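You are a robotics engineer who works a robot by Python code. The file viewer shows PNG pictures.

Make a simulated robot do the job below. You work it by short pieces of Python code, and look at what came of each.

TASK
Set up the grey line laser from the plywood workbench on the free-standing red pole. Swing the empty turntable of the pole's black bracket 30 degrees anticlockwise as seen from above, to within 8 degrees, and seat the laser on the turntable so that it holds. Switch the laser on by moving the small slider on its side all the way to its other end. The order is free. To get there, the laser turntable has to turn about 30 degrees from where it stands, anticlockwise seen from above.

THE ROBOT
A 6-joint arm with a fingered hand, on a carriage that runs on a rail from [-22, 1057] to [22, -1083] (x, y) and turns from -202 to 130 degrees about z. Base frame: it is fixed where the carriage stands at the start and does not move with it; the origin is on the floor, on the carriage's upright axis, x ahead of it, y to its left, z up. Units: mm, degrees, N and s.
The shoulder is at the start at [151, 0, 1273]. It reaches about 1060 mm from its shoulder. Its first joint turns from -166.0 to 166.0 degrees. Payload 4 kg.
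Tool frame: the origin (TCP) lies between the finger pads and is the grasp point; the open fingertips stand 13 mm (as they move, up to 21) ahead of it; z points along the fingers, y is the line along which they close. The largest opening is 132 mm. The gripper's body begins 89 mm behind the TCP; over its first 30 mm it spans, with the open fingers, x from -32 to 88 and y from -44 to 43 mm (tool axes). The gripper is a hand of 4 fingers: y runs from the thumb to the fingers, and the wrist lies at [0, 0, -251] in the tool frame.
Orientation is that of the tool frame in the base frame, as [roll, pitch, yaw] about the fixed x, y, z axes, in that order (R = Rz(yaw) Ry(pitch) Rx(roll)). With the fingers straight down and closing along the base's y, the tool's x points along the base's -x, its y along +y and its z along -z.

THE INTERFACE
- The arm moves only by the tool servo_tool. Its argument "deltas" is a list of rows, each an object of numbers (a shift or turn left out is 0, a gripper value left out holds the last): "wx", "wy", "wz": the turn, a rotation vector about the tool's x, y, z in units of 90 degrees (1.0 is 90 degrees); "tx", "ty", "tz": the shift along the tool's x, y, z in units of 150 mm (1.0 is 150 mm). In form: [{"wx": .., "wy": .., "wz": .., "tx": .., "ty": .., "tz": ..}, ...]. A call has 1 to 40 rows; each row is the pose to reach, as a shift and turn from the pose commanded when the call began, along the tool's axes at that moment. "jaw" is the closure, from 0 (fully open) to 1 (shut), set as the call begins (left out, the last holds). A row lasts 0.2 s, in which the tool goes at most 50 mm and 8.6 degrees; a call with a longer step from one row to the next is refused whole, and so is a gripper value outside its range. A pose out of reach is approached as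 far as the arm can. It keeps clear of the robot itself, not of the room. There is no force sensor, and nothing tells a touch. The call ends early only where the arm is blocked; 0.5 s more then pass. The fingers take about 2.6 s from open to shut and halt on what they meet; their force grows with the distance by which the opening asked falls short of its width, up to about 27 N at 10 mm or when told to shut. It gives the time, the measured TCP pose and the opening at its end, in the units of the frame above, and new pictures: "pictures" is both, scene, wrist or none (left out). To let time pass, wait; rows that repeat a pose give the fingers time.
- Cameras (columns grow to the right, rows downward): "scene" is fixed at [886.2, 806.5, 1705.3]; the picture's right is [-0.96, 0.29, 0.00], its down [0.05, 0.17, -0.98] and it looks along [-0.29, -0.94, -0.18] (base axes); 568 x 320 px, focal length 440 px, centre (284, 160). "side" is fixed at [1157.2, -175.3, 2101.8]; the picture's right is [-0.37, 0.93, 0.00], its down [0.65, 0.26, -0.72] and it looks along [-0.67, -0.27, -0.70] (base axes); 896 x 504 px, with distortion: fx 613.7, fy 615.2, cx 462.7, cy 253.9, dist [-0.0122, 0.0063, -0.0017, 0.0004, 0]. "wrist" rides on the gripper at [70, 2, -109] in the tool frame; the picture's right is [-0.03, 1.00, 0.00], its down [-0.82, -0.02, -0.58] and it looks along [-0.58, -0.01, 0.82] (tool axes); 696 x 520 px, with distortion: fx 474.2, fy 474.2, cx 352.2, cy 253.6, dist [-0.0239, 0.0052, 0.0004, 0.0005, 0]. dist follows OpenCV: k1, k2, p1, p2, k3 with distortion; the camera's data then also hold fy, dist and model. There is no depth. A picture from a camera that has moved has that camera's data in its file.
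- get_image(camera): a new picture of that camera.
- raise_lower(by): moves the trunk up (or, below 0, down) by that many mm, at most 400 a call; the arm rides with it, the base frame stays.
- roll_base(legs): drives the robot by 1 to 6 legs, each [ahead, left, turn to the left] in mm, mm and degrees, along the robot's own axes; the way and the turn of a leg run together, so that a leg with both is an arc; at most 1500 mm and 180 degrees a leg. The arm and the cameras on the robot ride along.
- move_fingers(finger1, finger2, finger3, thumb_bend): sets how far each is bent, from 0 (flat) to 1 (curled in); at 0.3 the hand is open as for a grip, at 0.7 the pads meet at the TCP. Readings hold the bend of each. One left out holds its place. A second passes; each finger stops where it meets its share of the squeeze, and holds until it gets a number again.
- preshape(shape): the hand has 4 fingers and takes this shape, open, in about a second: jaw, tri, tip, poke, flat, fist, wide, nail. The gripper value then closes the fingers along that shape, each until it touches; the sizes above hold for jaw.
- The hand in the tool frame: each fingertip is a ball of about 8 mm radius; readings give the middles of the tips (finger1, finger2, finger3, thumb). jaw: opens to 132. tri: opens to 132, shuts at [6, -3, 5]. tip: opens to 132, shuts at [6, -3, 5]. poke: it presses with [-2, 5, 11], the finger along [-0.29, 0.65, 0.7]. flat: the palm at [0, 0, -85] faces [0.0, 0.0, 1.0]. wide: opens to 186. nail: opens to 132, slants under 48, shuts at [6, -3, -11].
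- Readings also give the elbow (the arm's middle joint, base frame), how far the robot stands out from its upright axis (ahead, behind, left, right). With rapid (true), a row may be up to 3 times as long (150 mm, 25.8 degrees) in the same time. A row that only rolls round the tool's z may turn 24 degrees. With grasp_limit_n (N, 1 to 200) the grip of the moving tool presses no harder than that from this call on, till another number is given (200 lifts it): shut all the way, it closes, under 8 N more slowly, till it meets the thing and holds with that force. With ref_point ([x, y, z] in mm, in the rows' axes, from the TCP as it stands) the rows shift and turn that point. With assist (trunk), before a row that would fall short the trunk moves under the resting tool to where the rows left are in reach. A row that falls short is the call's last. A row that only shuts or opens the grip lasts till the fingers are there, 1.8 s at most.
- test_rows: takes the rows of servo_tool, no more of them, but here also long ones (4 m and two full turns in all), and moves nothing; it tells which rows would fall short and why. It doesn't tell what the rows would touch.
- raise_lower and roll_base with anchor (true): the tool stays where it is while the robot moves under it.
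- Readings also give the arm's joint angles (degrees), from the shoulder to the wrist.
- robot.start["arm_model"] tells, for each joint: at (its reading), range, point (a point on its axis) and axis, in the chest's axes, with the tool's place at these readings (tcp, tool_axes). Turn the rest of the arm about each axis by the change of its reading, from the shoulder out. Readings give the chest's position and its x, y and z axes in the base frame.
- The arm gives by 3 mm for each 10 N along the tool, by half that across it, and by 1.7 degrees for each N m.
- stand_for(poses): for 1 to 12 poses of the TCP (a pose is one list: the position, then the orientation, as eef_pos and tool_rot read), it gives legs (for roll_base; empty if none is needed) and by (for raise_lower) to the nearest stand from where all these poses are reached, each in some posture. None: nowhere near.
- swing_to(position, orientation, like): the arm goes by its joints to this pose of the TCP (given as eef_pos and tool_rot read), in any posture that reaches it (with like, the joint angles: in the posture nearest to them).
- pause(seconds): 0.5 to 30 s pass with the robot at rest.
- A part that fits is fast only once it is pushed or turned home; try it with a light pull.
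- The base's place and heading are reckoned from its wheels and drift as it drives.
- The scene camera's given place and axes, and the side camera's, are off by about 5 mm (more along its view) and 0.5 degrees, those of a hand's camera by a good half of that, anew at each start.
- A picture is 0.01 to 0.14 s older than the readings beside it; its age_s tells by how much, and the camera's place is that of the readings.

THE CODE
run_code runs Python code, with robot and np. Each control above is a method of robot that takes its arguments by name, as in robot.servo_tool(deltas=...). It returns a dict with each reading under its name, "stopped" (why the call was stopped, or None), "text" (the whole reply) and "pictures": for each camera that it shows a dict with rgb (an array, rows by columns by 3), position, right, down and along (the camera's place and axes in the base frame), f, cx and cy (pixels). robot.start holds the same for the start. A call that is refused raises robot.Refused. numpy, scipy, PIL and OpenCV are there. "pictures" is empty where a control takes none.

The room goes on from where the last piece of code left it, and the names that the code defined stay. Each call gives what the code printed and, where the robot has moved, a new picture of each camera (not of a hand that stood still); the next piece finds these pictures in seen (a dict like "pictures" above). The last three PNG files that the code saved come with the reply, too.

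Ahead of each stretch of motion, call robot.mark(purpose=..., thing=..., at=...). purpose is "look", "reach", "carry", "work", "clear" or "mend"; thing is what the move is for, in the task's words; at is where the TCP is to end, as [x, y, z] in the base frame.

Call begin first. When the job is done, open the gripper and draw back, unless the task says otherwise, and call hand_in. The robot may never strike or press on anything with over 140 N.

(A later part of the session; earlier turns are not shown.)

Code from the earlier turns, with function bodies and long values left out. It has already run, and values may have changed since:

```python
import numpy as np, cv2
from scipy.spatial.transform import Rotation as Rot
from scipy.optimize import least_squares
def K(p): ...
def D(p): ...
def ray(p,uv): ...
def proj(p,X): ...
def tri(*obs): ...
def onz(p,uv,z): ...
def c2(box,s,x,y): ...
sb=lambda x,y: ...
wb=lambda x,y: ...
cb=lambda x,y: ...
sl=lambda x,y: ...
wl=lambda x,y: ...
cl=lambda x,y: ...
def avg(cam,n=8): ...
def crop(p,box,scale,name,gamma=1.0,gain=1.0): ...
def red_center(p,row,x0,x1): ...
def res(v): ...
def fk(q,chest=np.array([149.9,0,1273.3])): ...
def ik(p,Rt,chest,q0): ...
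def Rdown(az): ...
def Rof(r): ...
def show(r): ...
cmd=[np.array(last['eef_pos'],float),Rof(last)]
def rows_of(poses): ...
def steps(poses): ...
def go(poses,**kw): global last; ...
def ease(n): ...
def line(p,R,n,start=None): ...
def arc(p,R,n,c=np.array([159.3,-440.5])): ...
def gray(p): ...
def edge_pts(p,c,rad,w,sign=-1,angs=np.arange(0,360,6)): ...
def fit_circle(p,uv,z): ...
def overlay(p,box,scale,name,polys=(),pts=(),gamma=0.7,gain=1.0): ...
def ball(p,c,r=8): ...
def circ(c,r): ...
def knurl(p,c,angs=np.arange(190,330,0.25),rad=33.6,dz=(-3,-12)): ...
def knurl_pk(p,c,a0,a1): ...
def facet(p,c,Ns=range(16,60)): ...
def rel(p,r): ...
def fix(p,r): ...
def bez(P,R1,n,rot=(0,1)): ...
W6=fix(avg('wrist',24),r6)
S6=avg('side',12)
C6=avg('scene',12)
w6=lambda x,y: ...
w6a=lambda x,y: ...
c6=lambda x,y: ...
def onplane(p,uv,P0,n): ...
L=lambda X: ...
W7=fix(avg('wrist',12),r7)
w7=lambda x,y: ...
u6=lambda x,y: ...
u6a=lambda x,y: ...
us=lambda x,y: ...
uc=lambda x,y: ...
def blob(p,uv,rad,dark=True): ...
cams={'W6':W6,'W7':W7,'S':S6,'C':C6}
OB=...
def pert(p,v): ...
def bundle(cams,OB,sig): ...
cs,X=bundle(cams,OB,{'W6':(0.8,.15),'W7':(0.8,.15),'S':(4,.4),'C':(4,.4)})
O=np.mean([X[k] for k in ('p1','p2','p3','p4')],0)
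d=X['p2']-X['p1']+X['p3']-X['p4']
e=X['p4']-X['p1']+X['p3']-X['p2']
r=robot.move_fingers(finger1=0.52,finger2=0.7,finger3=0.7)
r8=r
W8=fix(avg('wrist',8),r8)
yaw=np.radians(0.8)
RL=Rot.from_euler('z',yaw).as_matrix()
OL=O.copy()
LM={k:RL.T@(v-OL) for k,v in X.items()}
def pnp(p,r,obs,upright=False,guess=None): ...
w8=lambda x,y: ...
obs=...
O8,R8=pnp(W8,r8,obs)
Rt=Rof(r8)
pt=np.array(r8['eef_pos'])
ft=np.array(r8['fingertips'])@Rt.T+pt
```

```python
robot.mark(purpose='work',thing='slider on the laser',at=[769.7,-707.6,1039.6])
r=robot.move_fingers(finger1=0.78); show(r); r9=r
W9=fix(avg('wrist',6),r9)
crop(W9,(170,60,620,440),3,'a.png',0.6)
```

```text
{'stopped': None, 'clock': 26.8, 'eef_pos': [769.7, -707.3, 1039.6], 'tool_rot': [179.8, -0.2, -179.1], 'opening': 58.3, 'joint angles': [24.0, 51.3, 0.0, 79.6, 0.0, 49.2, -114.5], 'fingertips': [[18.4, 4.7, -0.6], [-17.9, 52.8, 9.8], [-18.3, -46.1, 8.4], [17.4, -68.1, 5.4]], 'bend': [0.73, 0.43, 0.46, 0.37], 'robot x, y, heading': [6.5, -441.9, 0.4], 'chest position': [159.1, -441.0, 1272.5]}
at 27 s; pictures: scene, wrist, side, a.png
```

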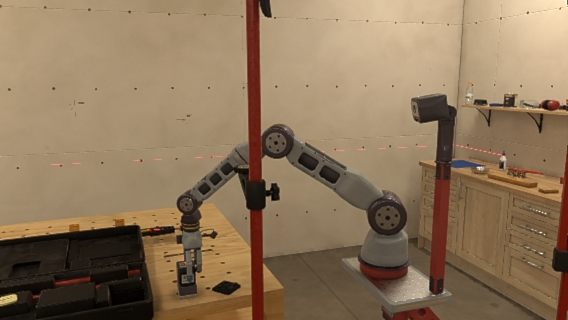

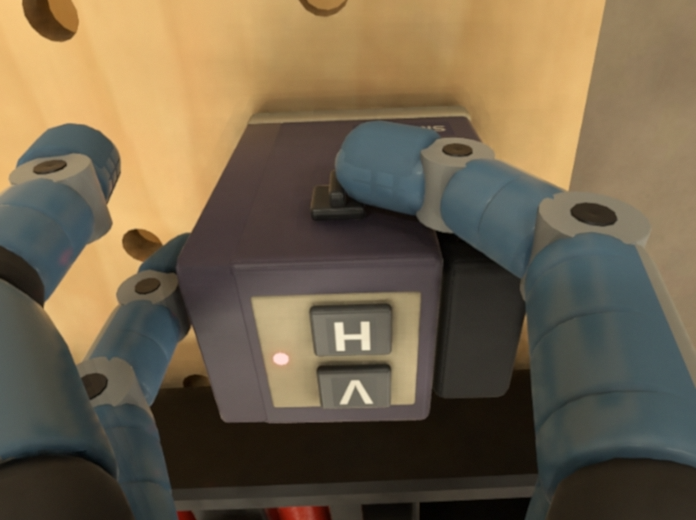

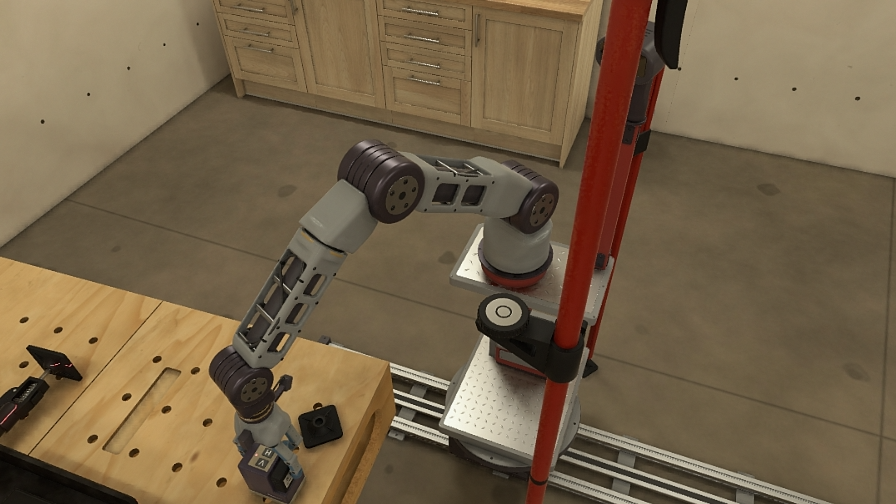

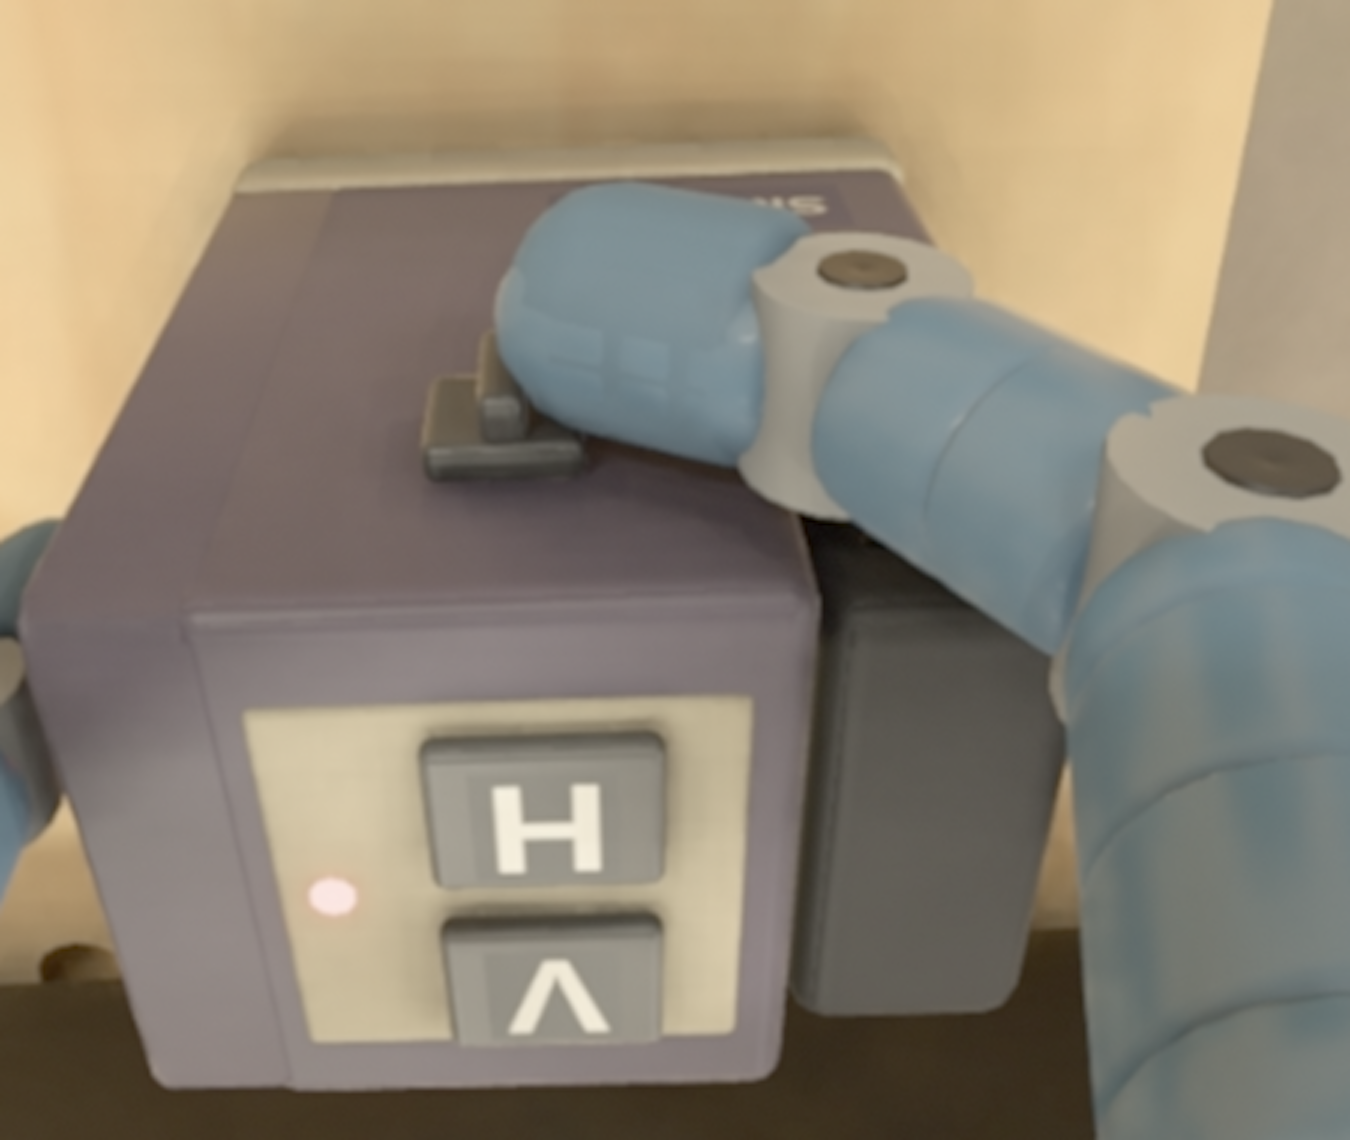

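```python
r=robot.move_fingers(finger1=0.85); show(r); r10=r
W10=fix(avg('wrist',6),r10)
crop(W10,(170,60,620,440),3,'a.png',0.6)
def shift(a,b,box,m=14,dx0=0):
    A=gray(a).astype(np.float32);B=gray(b).astype(np.float32)
    t=A[box[1]:box[3],box[0]:box[2]]; sr=B[box[1]-m:box[3]+m,box[0]-m+dx0:box[2]+m+dx0]
    c=cv2.matchTemplate(sr,t,cv2.TM_CCOEFF_NORMED); y,x=np.unravel_index(c.argmax(),c.shape)
    sub=lambda v:0.5*(v[0]-v[2])/(v[0]-2*v[1]+v[2])
    return round(x-m+dx0+sub(c[y,x-1:x+2]),2),round(y-m+sub(c[y-1:y+2,x]),2),round(float(c.max()),2)
print('slider',shift(W9,W10,(303,182,328,224)),'H',shift(W9,W10,(300,300,400,360)))
```

```text
{'stopped': None, 'clock': 27.8, 'eef_pos': [769.9, -707.6, 1037.9], 'tool_rot': [179.9, -0.1, -179.0], 'opening': 52.5, 'joint angles': [24.0, 51.3, 0.0, 79.8, 0.0, 49.0, -114.6], 'fingertips': [[17.9, -0.6, -3.0], [-18.4, 51.7, 8.8], [-17.7, -46.7, 9.2], [17.4, -68.1, 5.4]], 'bend': [0.76, 0.43, 0.45, 0.37], 'robot x, y, heading': [6.5, -441.9, 0.4], 'chest position': [159.1, -441.0, 1272.5]}
slider (np.float64(-11.52), np.float64(1.55), 0.95) H (np.float64(-6.11), np.float64(0.85), 0.99)
at 28 s; pictures: scene, wrist, side, a.png
```

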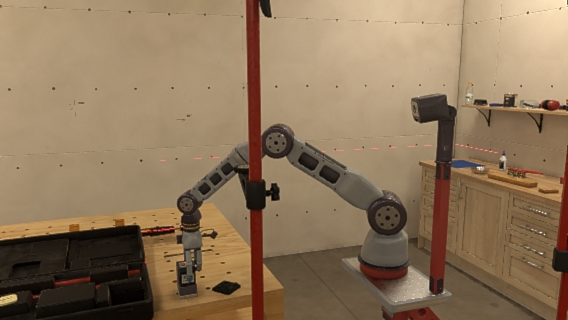

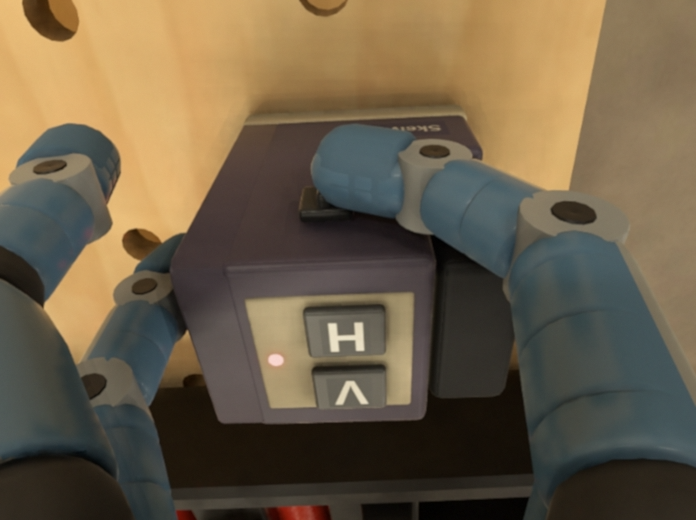

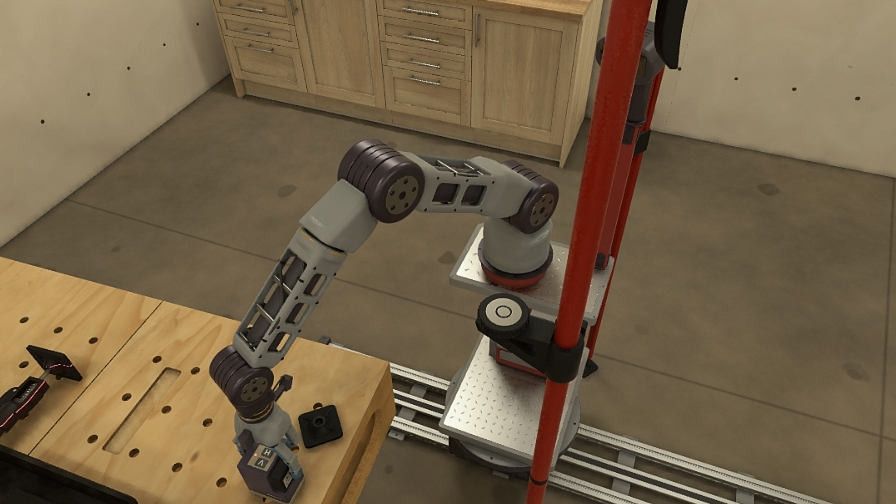

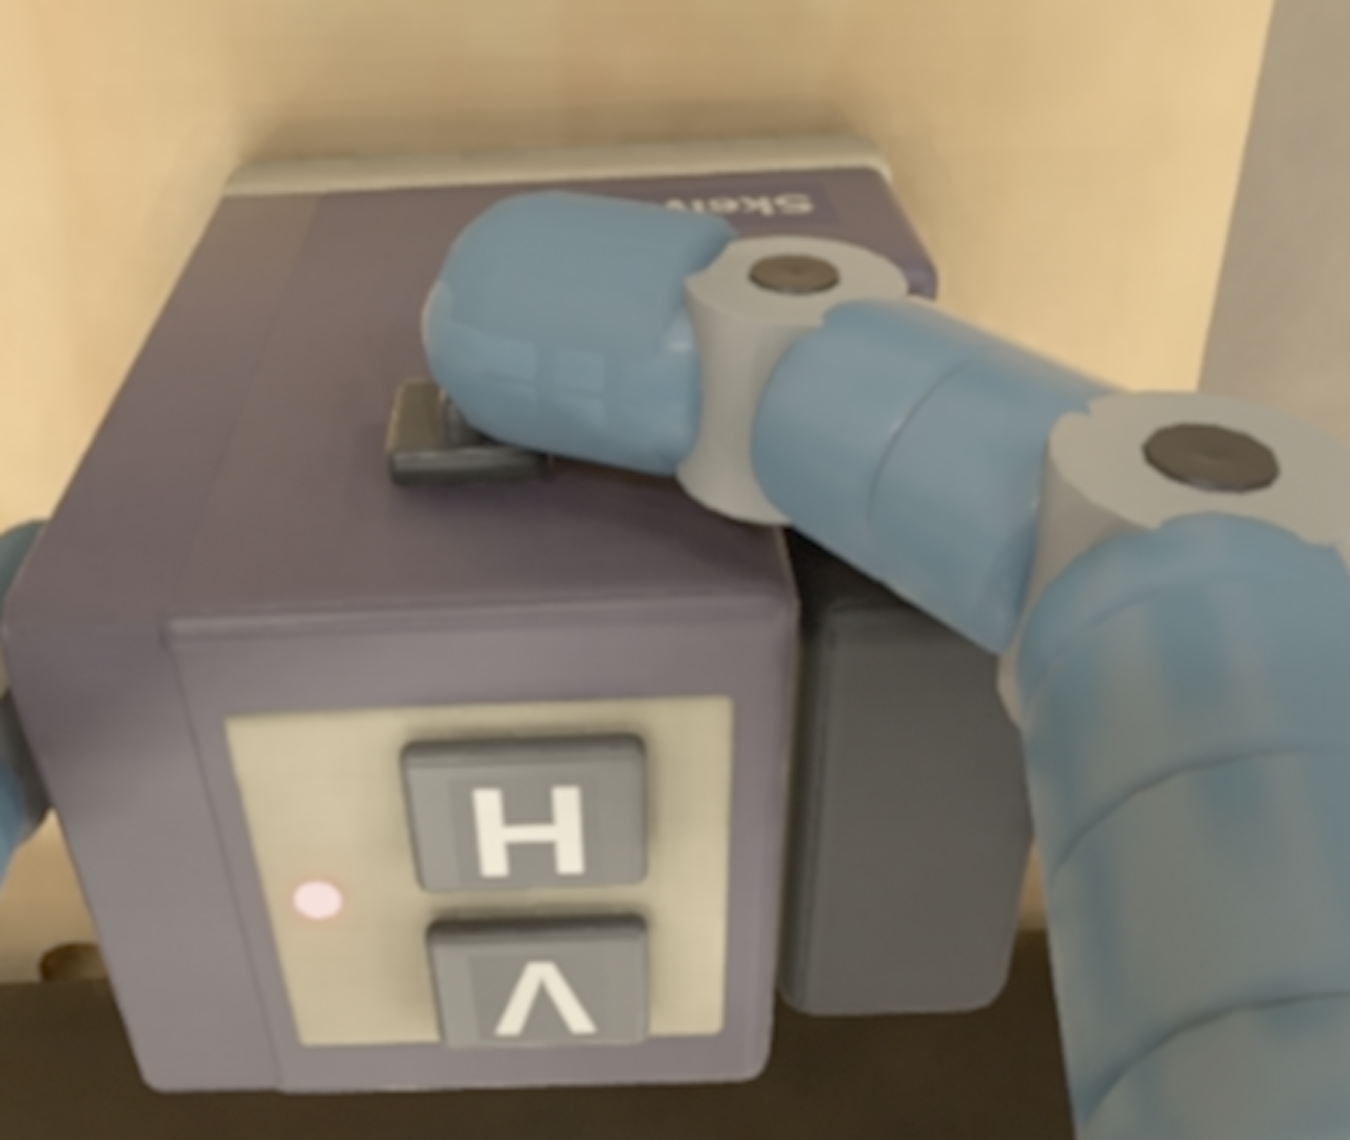

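```python
obs9={'p1':w8(243,712),'p2':w8(753,696),'p3':w8(735,1031),'p4':w8(311,1042),'H':w8(547,829),'LED':w8(332,896),'base_f':w8(235,192),'seam':w8(191,632),'seam2':w8(291,1087)}
obs10={'p1':w8(224,717),'p2':w8(733,696),'p3':w8(722,1031),'p4':w8(299,1046),'H':w8(529,831),'LED':w8(317,900),'base_f':w8(221,196),'seam':w8(171,640),'seam2':w8(281,1090)}
O9,R9=pnp(W9,r9,obs9); O10,R10=pnp(W10,r10,obs10)
for p,Ow,R,u in ((W8,O8,R8,(550,452)),(W9,O9,R9,(423,455)),(W10,O10,R10,(388,460))):
    Q=onplane(p,w8(*u),Ow+R@[-33.3,0,0],R[:,0]); print((R.T@(Q-Ow)).round(2))
```

```text
laser O [ 793.6 -710.7 1061.7] rot [ 0.14 -0.04  1.41] rms 0.45
laser O [ 794.  -712.3 1060.1] rot [-0.11 -0.04  2.09] rms 0.38
[-33.3    4.27 -17.94]
[-33.3   -6.13 -18.08]
[-33.3   -7.36 -18.01]
at 28 s; pictures: none, as the robot has not moved
```

```python
robot.mark(purpose='clear',thing='slider on the laser',at=[769.9,-707.6,1038])
r=robot.move_fingers(finger1=0.36,finger2=0.36,finger3=0.37); show(r); r11=r
W11=fix(avg('wrist',6),r11)
crop(W11,(170,60,620,440),3,'a.png',0.6)
```

```text
{'stopped': None, 'clock': 29.0, 'eef_pos': [770.1, -708.0, 1037.6], 'tool_rot': [179.9, -0.2, -179.1], 'opening': 88.8, 'joint angles': [24.0, 51.4, 0.0, 79.6, -0.1, 49.2, -114.4], 'fingertips': [[17.7, 36.1, 8.5], [-17.4, 64.3, 5.7], [-17.5, -62.5, 6.6], [18.1, -67.0, 5.6]], 'bend': [0.52, 0.36, 0.37, 0.36], 'robot x, y, heading': [6.5, -441.9, 0.4], 'chest position': [159.1, -441.0, 1272.5]}
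at 29 s; pictures: scene, wrist, side, a.png
```

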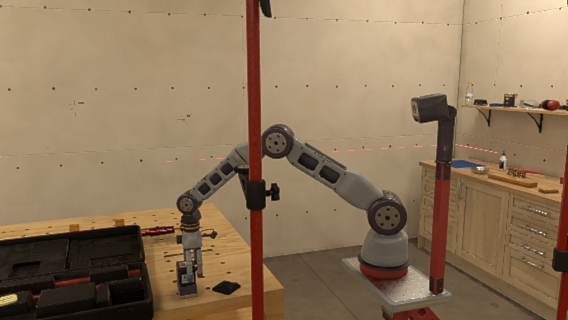

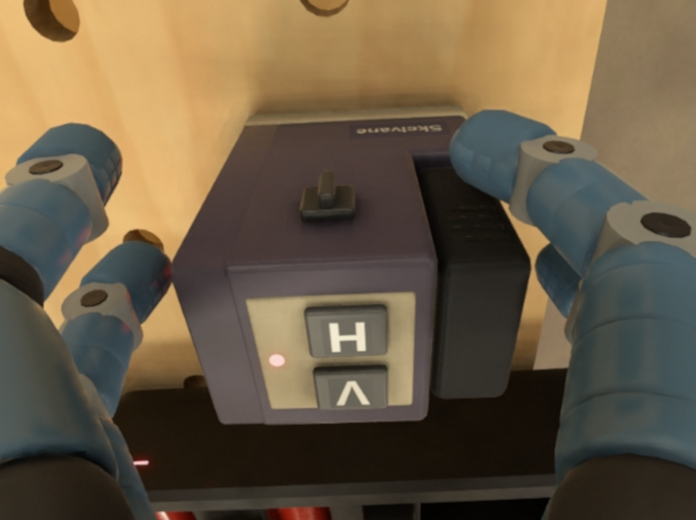

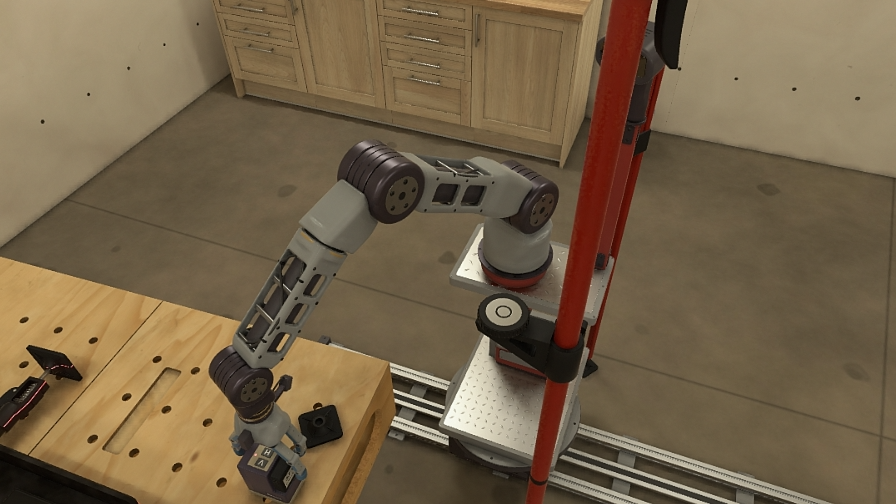

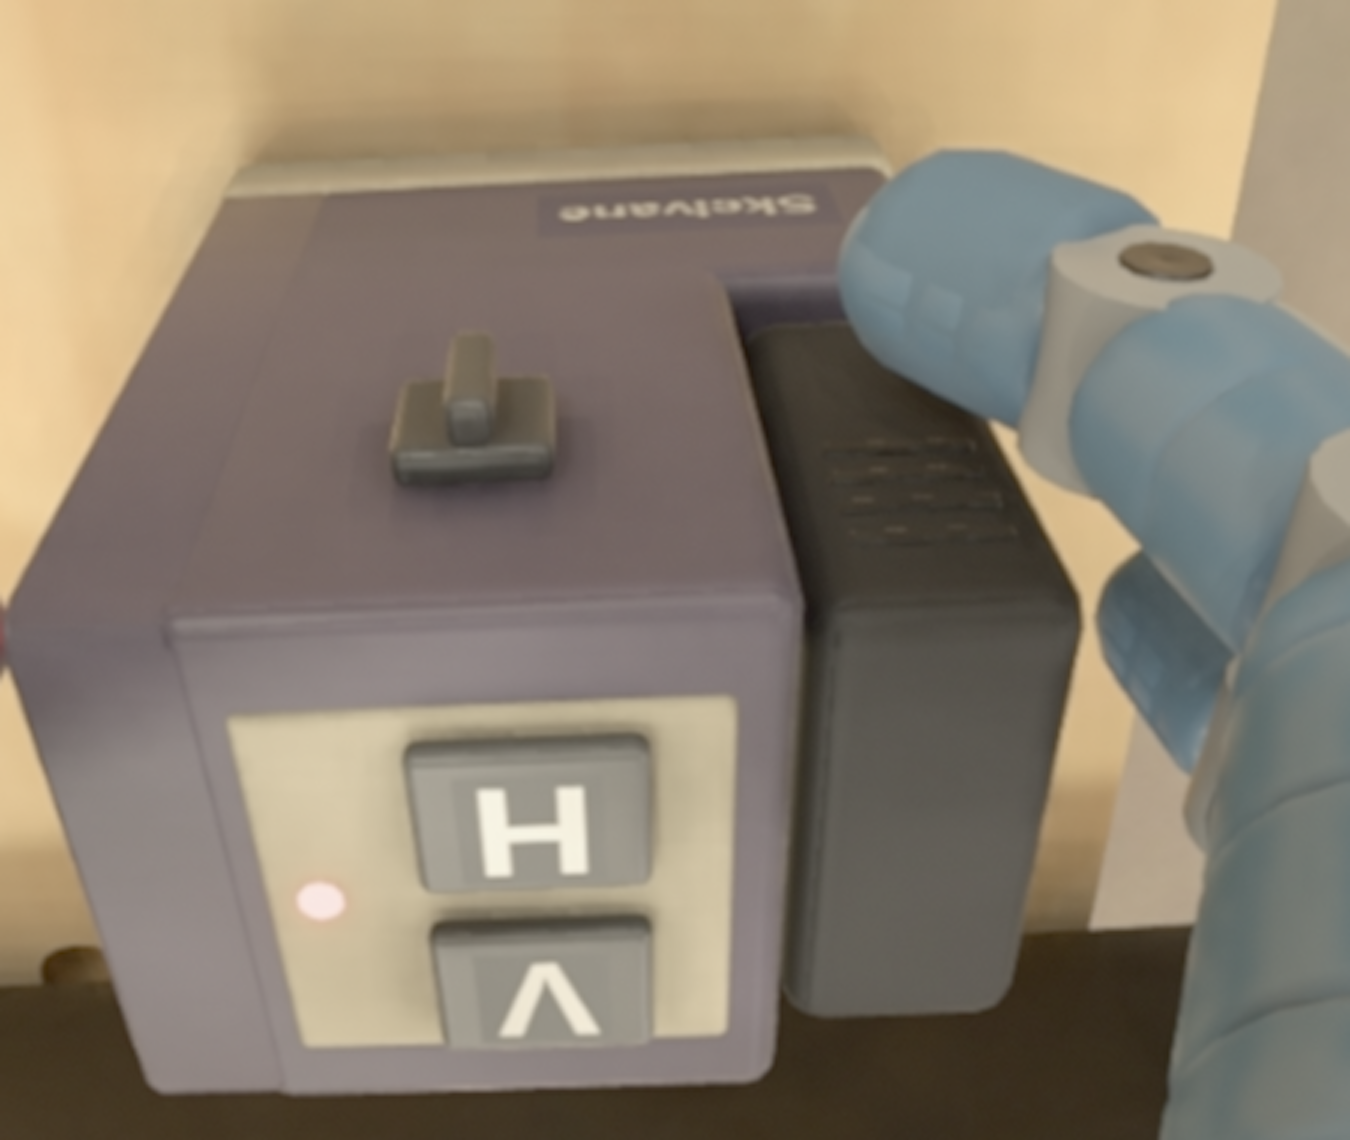

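```python
obs11={'p1':w8(226,718),'p2':w8(737,696),'p3':w8(726,1033),'p4':w8(303,1047),'H':w8(533,832),'LED':w8(320,901),'base_f':w8(222,197),'seam':w8(173,641),'seam2':w8(284,1092),'step':w8(715,276),'logo':w8(688,209)}
O11,R11=pnp(W11,r11,obs11,upright=True)
Q=onplane(W11,w8(391,460),O11+R11@[-33.3,0,0],R11[:,0]); print((R11.T@(Q-O11)).round(2))
g=O11+R11@[0,5.2,-24.5]; g[2]=1036.5; print(g)
az=180+Rot.from_matrix(R11).as_euler('xyz',degrees=True)[2]
robot.mark(purpose='reach',thing='grey line laser',at=g.round(1).tolist())
r=go([(cmd[0].copy(),cmd[1])]+line(g+[0.3,0.3,0],Rdown(az),4),jaw=0.14); r12=r
W12=fix(avg('wrist',6),r12)
```

```text
laser O [ 794.3 -712.5 1059.9] rot [-0.02 -0.02  2.09] rms 0.47
[-33.3   -7.36 -18.18]
[ 794.08969159 -707.26991321 1036.5       ]
{'stopped': None, 'clock': 30.7, 'eef_pos': [793.6, -707.9, 1036.1], 'tool_rot': [179.9, -0.4, -177.9], 'opening': 113.4, 'joint angles': [23.2, 54.3, 0.0, 73.7, -0.1, 52.4, -114.8], 'fingertips': [[18.2, 64.4, 6.0], [-18.1, 65.3, 5.0], [-18.4, -64.6, 5.1], [18.0, -64.4, 5.8]], 'bend': [0.36, 0.36, 0.36, 0.36], 'robot x, y, heading': [6.5, -441.9, 0.4], 'chest position': [159.2, -441.0, 1272.5]}
at 31 s; pictures: scene, wrist, side
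```

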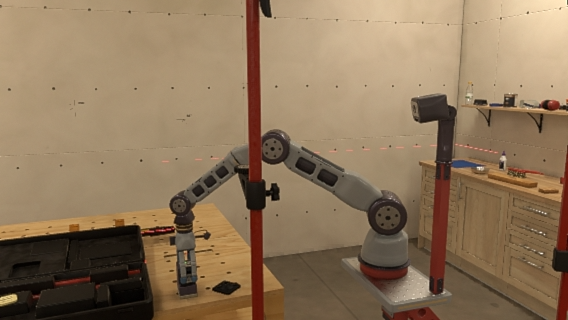

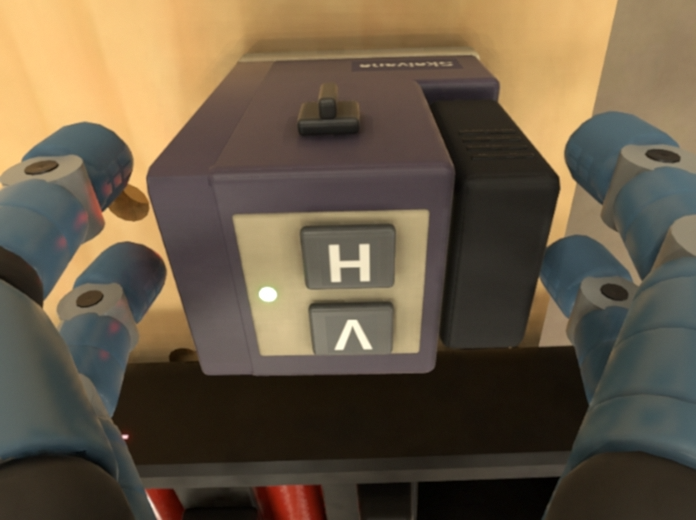

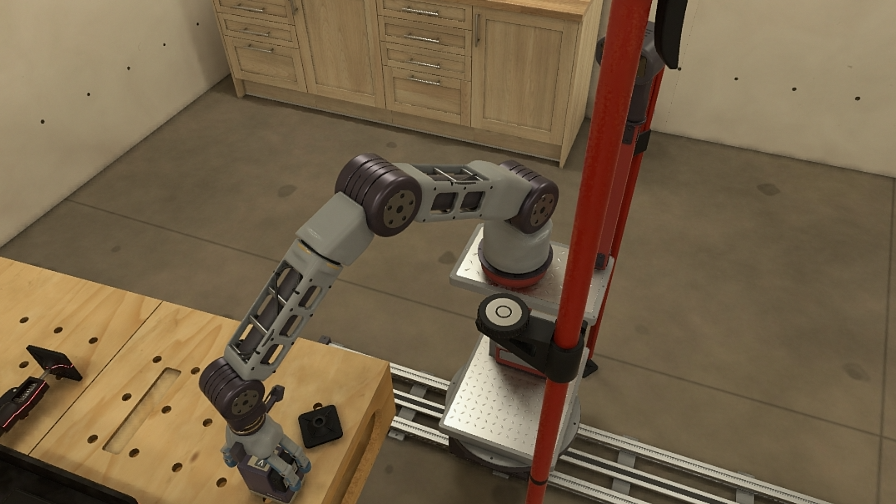

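```python
robot.mark(purpose='reach',thing='grey line laser',at=g.round(1).tolist())
r=go([(cmd[0].copy(),cmd[1])],jaw=1.0,grasp_limit_n=26); r13=r
W13=fix(avg('wrist',8),r13)
crop(W13,(120,30,600,400),3,'a.png',0.6)
```

```text
{'stopped': None, 'clock': 33.2, 'eef_pos': [793.4, -707.8, 1036.0], 'tool_rot': [179.9, -0.3, -177.9], 'opening': 83.5, 'joint angles': [23.2, 54.3, 0.0, 73.8, -0.1, 52.3, -114.9], 'fingertips': [[19.0, 51.1, 5.6], [-17.9, 50.8, 6.6], [-17.9, -44.8, 5.0], [18.5, -45.4, 6.5]], 'bend': [0.44, 0.44, 0.47, 0.45], 'robot x, y, heading': [6.5, -441.9, 0.4], 'chest position': [159.1, -441.0, 1272.5]}
at 33 s; pictures: scene, wrist, side, a.png
```

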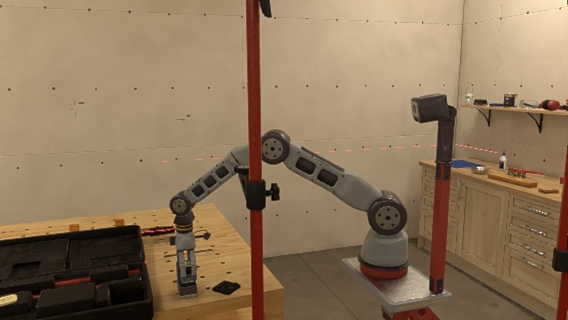

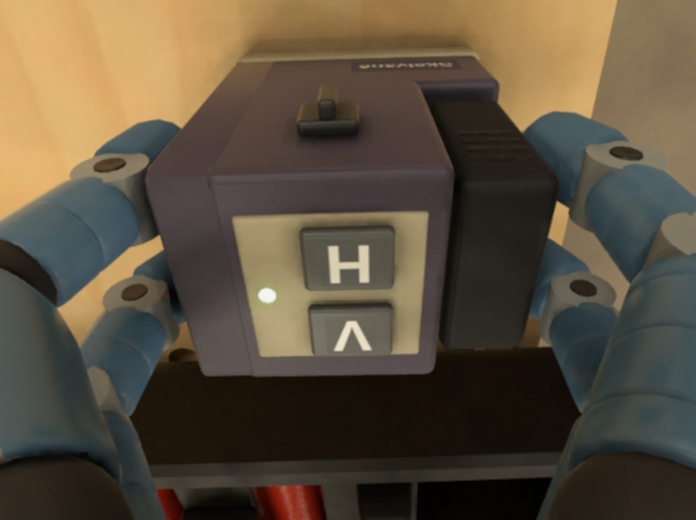

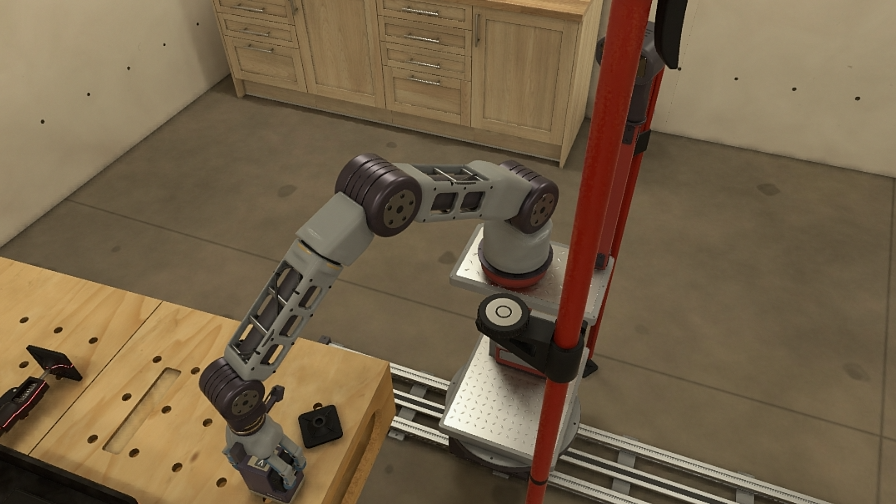

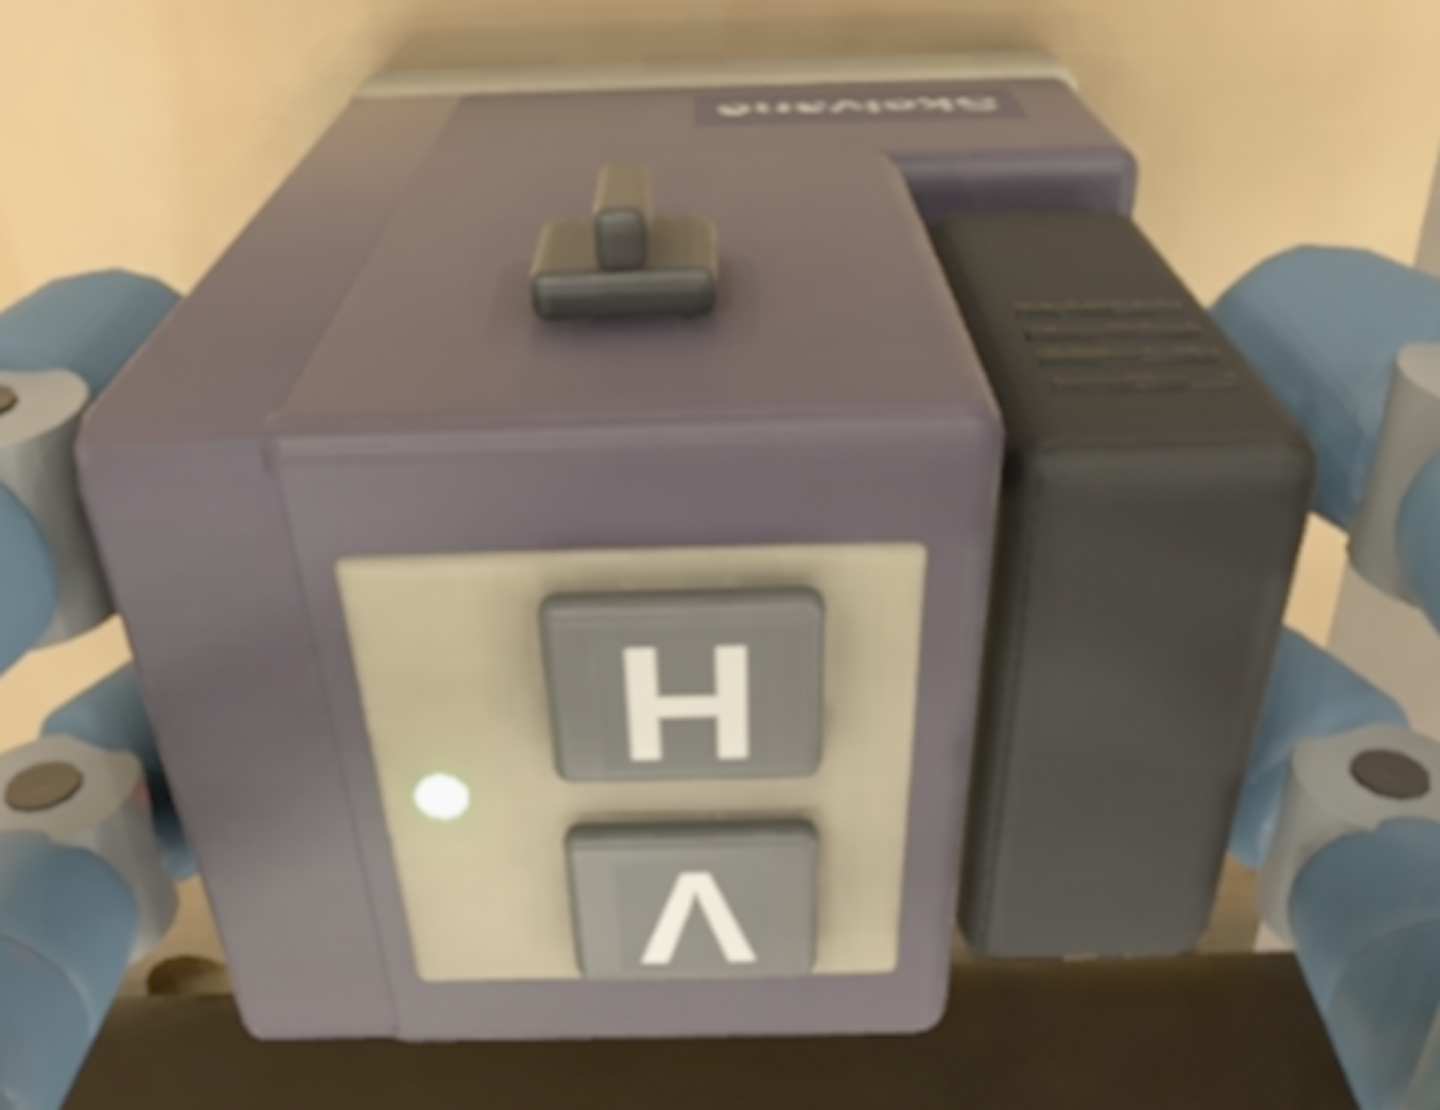

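```python
w13=lambda x,y:c2((120,30),3,x,y)
obs13={'p1':w13(335,561),'p2':w13(927,543),'p3':w13(894,970),'p4':w13(419,981),'H':w13(687,704),'LED':w13(441,796),'base_f':w13(350,100),'seam':w13(270,462),'seam2':w13(399,1040),'step':w13(884,156),'logo':w13(858,107)}
O13,R13=pnp(W13,r13,obs13)
for n,u in dict(bf=(350,100),br=(1066,80),sr=(1137,158)).items():
    Q=onplane(W13,w13(*u),O13+R13@[-30.3,0,0],R13[:,0]); print(n,(R13.T@(Q-O13)).round(1))
Rt=Rof(r13); pt=np.array(r13['eef_pos'])
Bt=Rt.T@(O13+R13@np.array([0,6.5,-105.5])-pt); RLt=Rt.T@R13; print('base centre in tool',Bt.round(1), Rot.from_matrix(RLt@Rdown(180)).as_euler('xyz',degrees=True).round(2))
TT=np.array([648.0,-322.5,1479.8])
Rp=Rdown(268)
hover=TT+[0,0,22]-Rp@Bt; print(hover)
path=bez([(794,-707,1300),(690,-680,1640),(652,-470,1610),hover],Rp,30,rot=(0.1,0.9)); print(steps(path))
for p_,R_ in path[::2]: print((p_+R_@Bt).round(0),end=' ')
print(robot.test_rows(deltas=rows_of(path))['text'])
```

```text
laser O [ 794.1 -711.8 1060.3] rot [-0.22 -0.51  2.17] rms 0.98
bf [-30.3 -36.8 -96.1]
br [-30.3  49.9 -95.3]
sr [-30.3  49.2 -60.1]
base centre in tool [-1.9  1.9 81.3] [ 0.32 -0.81 -0.07]
[ 649.84269283 -324.48868749 1583.06419437]
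(np.float64(42.89240440512238), np.float64(6.991729090913323))
[ 796. -705.  957.] [ 796. -705.  975.] [ 795. -704. 1010.] [ 791. -703. 1060.] [ 783. -699. 1124.] [ 771. -690. 1197.] [ 754. -675. 1275.] [ 733. -650. 1354.] [ 710. -611. 1426.] [ 686. -555. 1480.] [ 667. -489. 1508.] [ 656. -427. 1514.] [ 651. -377. 1511.] [ 649. -342. 1505.] [ 648. -325. 1502.] would fall short: row 20, 21, 22, 23 (row 20: joint 6 at its end (1 is at the shoulder); short by 36.0 mm and 6.0 degrees; another posture of the arm reaches the last pose; with assist the robot looks for a place from which the rows are in reach)
fingertips at the last pose, as now bent (base frame): [[598.0, -341.0, 1577.0], [599.0, -305.0, 1577.0], [695.0, -308.0, 1578.0], [695.0, -344.0, 1577.0]]
at 33 s; pictures: scene, wrist, side
```

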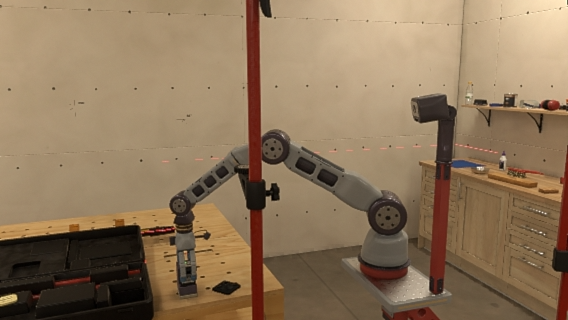

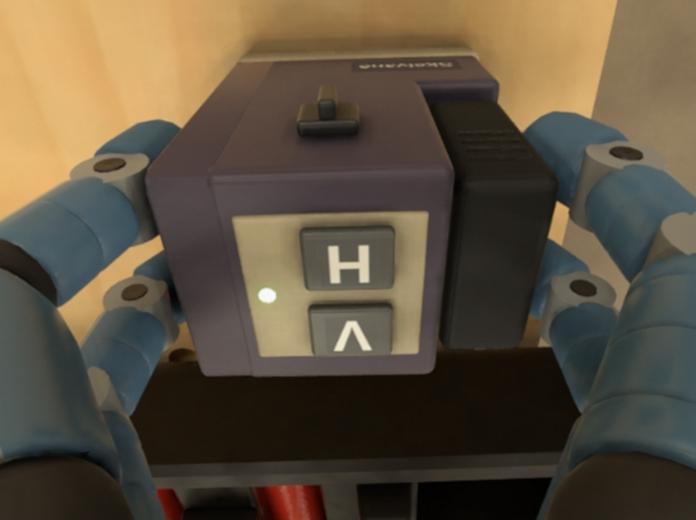

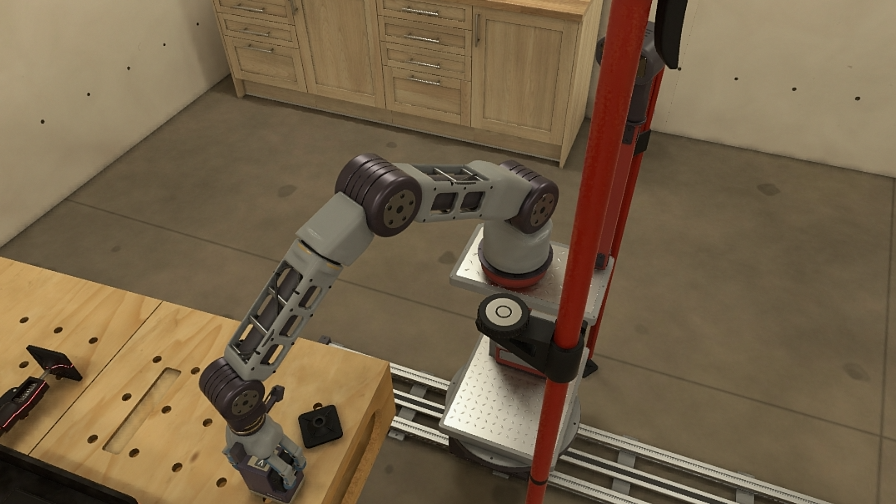

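```python
O13,R13=pnp(W13,r13,obs13,upright=True)
Bt=Rt.T@(O13+R13@np.array([0,6.5,-105.5])-pt); print(Bt.round(1))
AZ=262; Rp=Rdown(AZ); hover=TT+[0,0,22]-Rp@Bt
raw=bez([(794,-707,1300),(690,-680,1640),(652,-470,1610),hover],Rp,30)
sh=np.array([159.1,-441]); aa=lambda p:np.degrees(np.arctan2(*(p[:2]-sh)[::-1]))
az0=np.degrees(np.arctan2(cmd[1][1,0],cmd[1][0,0]))%360
j0=az0-aa(cmd[0]); j1=AZ-aa(hover); path=[]
for (p_,_),u in zip(raw,ease(30)):
    v=np.clip((u-0.08)/0.92,0,1); path.append((p_,Rdown(aa(p_)+j0+(j1-j0)*v)))
print(steps(path),hover); print(robot.test_rows(deltas=rows_of(path))['text'])
```

```text
laser O [ 794.3 -711.9 1060.1] rot [-0.07 -0.17  2.22] rms 1.13
[-1.5  2.1 81.4]
(np.float64(42.90322419932778), np.float64(5.634715961098)) [ 649.90949294 -324.27201574 1583.23842108]
every row is in reach
fingertips at the last pose, as now bent (base frame): [[597.0, -335.0, 1578.0], [602.0, -300.0, 1578.0], [697.0, -313.0, 1578.0], [693.0, -349.0, 1577.0]]
at 33 s; pictures: scene, wrist, side
```

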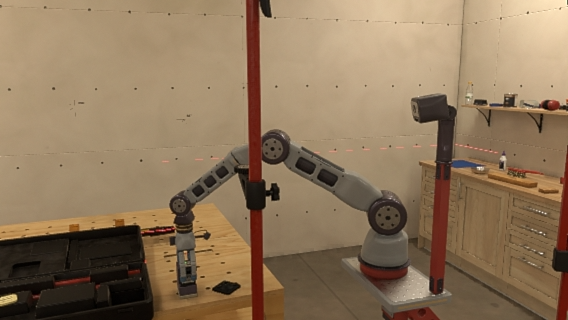

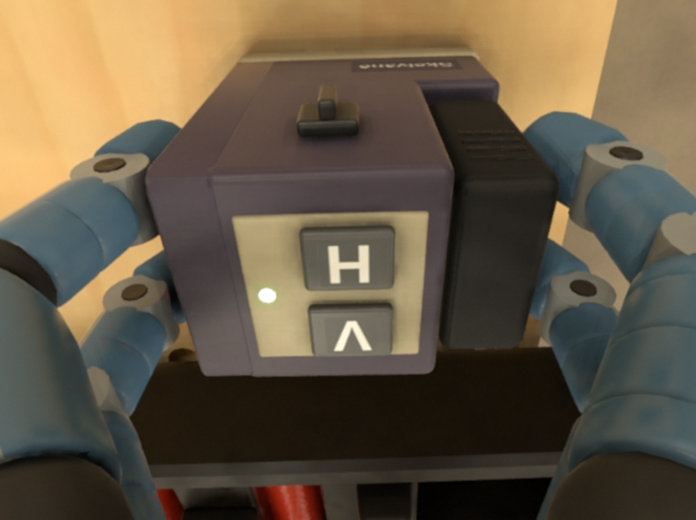

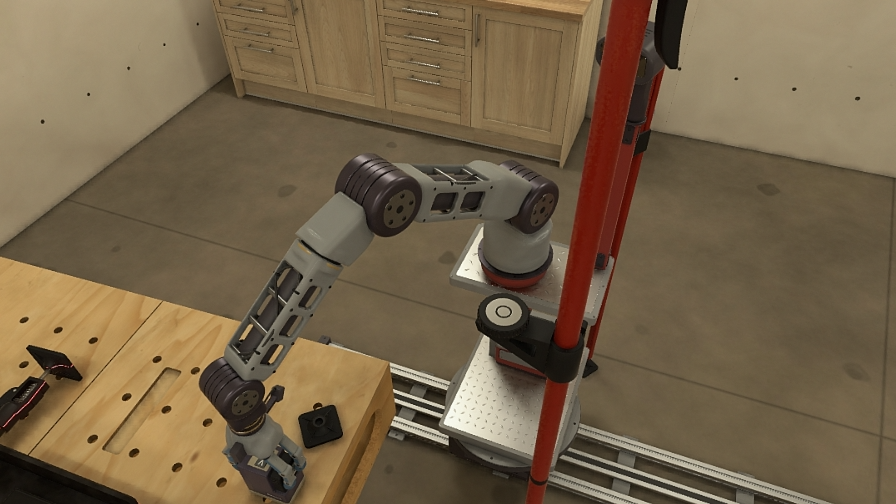

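```python
robot.mark(purpose='carry',thing='grey line laser',at=(hover-[0,0,22]).round(1).tolist())
r=go([(cmd[0]+[0,0,d],cmd[1]) for d in (3,11,24,40)],pictures='wrist')
Wl=r['pictures']['wrist']
sh1=shift(W13,Wl,(290,220,410,300)); sh2=shift(W13,Wl,(290,80,370,145)); sh3=shift(W13,Wl,(440,110,530,200)); print(sh1,sh2,sh3)
if max(abs(sh1[0]),abs(sh1[1]),abs(sh2[0]),abs(sh2[1]))<6 and r['opening']>78:
    raw=bez([(794,-707,1320),(690,-680,1640),(652,-470,1610),hover],Rp,28); path=[]
    for (p_,_),u in zip(raw,ease(28)):
        v=np.clip((u-0.03)/0.97,0,1); path.append((p_,Rdown(aa(p_)+j0+(j1-j0)*v)))
    t=robot.test_rows(deltas=rows_of(path))['text']; print(steps(path),t)
    if t.startswith('every row'):
        r=go(path); r14=r
        W14=fix(avg('wrist',8),r14); S14=avg('side',6); C14=avg('scene',6)
        crop(W14,(120,0,600,400),3,'a.png',0.6)
        crop(S14,(440,200,600,360),6,'b.png',0.7)
        crop(C14,(205,100,295,200),9,'c.png',0.7)
```

```text
{'stopped': None, 'clock': 34.5, 'eef_pos': [793.3, -706.9, 1078.0], 'tool_rot': [-180.0, -0.3, -177.9], 'opening': 78.4, 'joint angles': [23.1, 51.2, 0.0, 73.1, -0.1, 56.0, -114.7], 'fingertips': [[17.7, 49.9, 6.1], [-17.2, 49.8, 6.0], [-17.9, -44.8, 5.0], [18.0, -44.7, 4.0]], 'bend': [0.44, 0.44, 0.48, 0.48], 'robot x, y, heading': [6.5, -441.9, 0.4], 'chest position': [160.6, -441.8, 1273.4]}
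(np.float64(1.59), np.float64(0.0), 0.99) (np.float64(1.69), np.float64(-0.07), 0.99) (np.float64(-2.59), np.float64(-1.07), 0.95)
(np.float64(44.024877937545284), np.float64(5.838029282205283)) every row is in reach
fingertips at the last pose, as now bent (base frame): [[598.0, -335.0, 1578.0], [603.0, -300.0, 1578.0], [697.0, -313.0, 1578.0], [692.0, -349.0, 1578.0]]
{'stopped': None, 'clock': 40.4, 'eef_pos': [649.9, -325.0, 1583.7], 'tool_rot': [179.9, -0.1, -98.1], 'opening': 78.4, 'joint angles': [-12.9, 17.7, 0.0, 51.6, -0.1, 110.7, -158.5], 'fingertips': [[17.7, 49.9, 6.1], [-17.2, 49.8, 6.0], [-17.9, -44.8, 5.0], [18.0, -44.7, 4.0]], 'bend': [0.44, 0.44, 0.48, 0.48], 'robot x, y, heading': [6.5, -441.9, 0.4], 'chest position': [160.5, -441.7, 1273.5]}
at 40 s; pictures: scene, wrist, side, a.png, b.png, c.png
```

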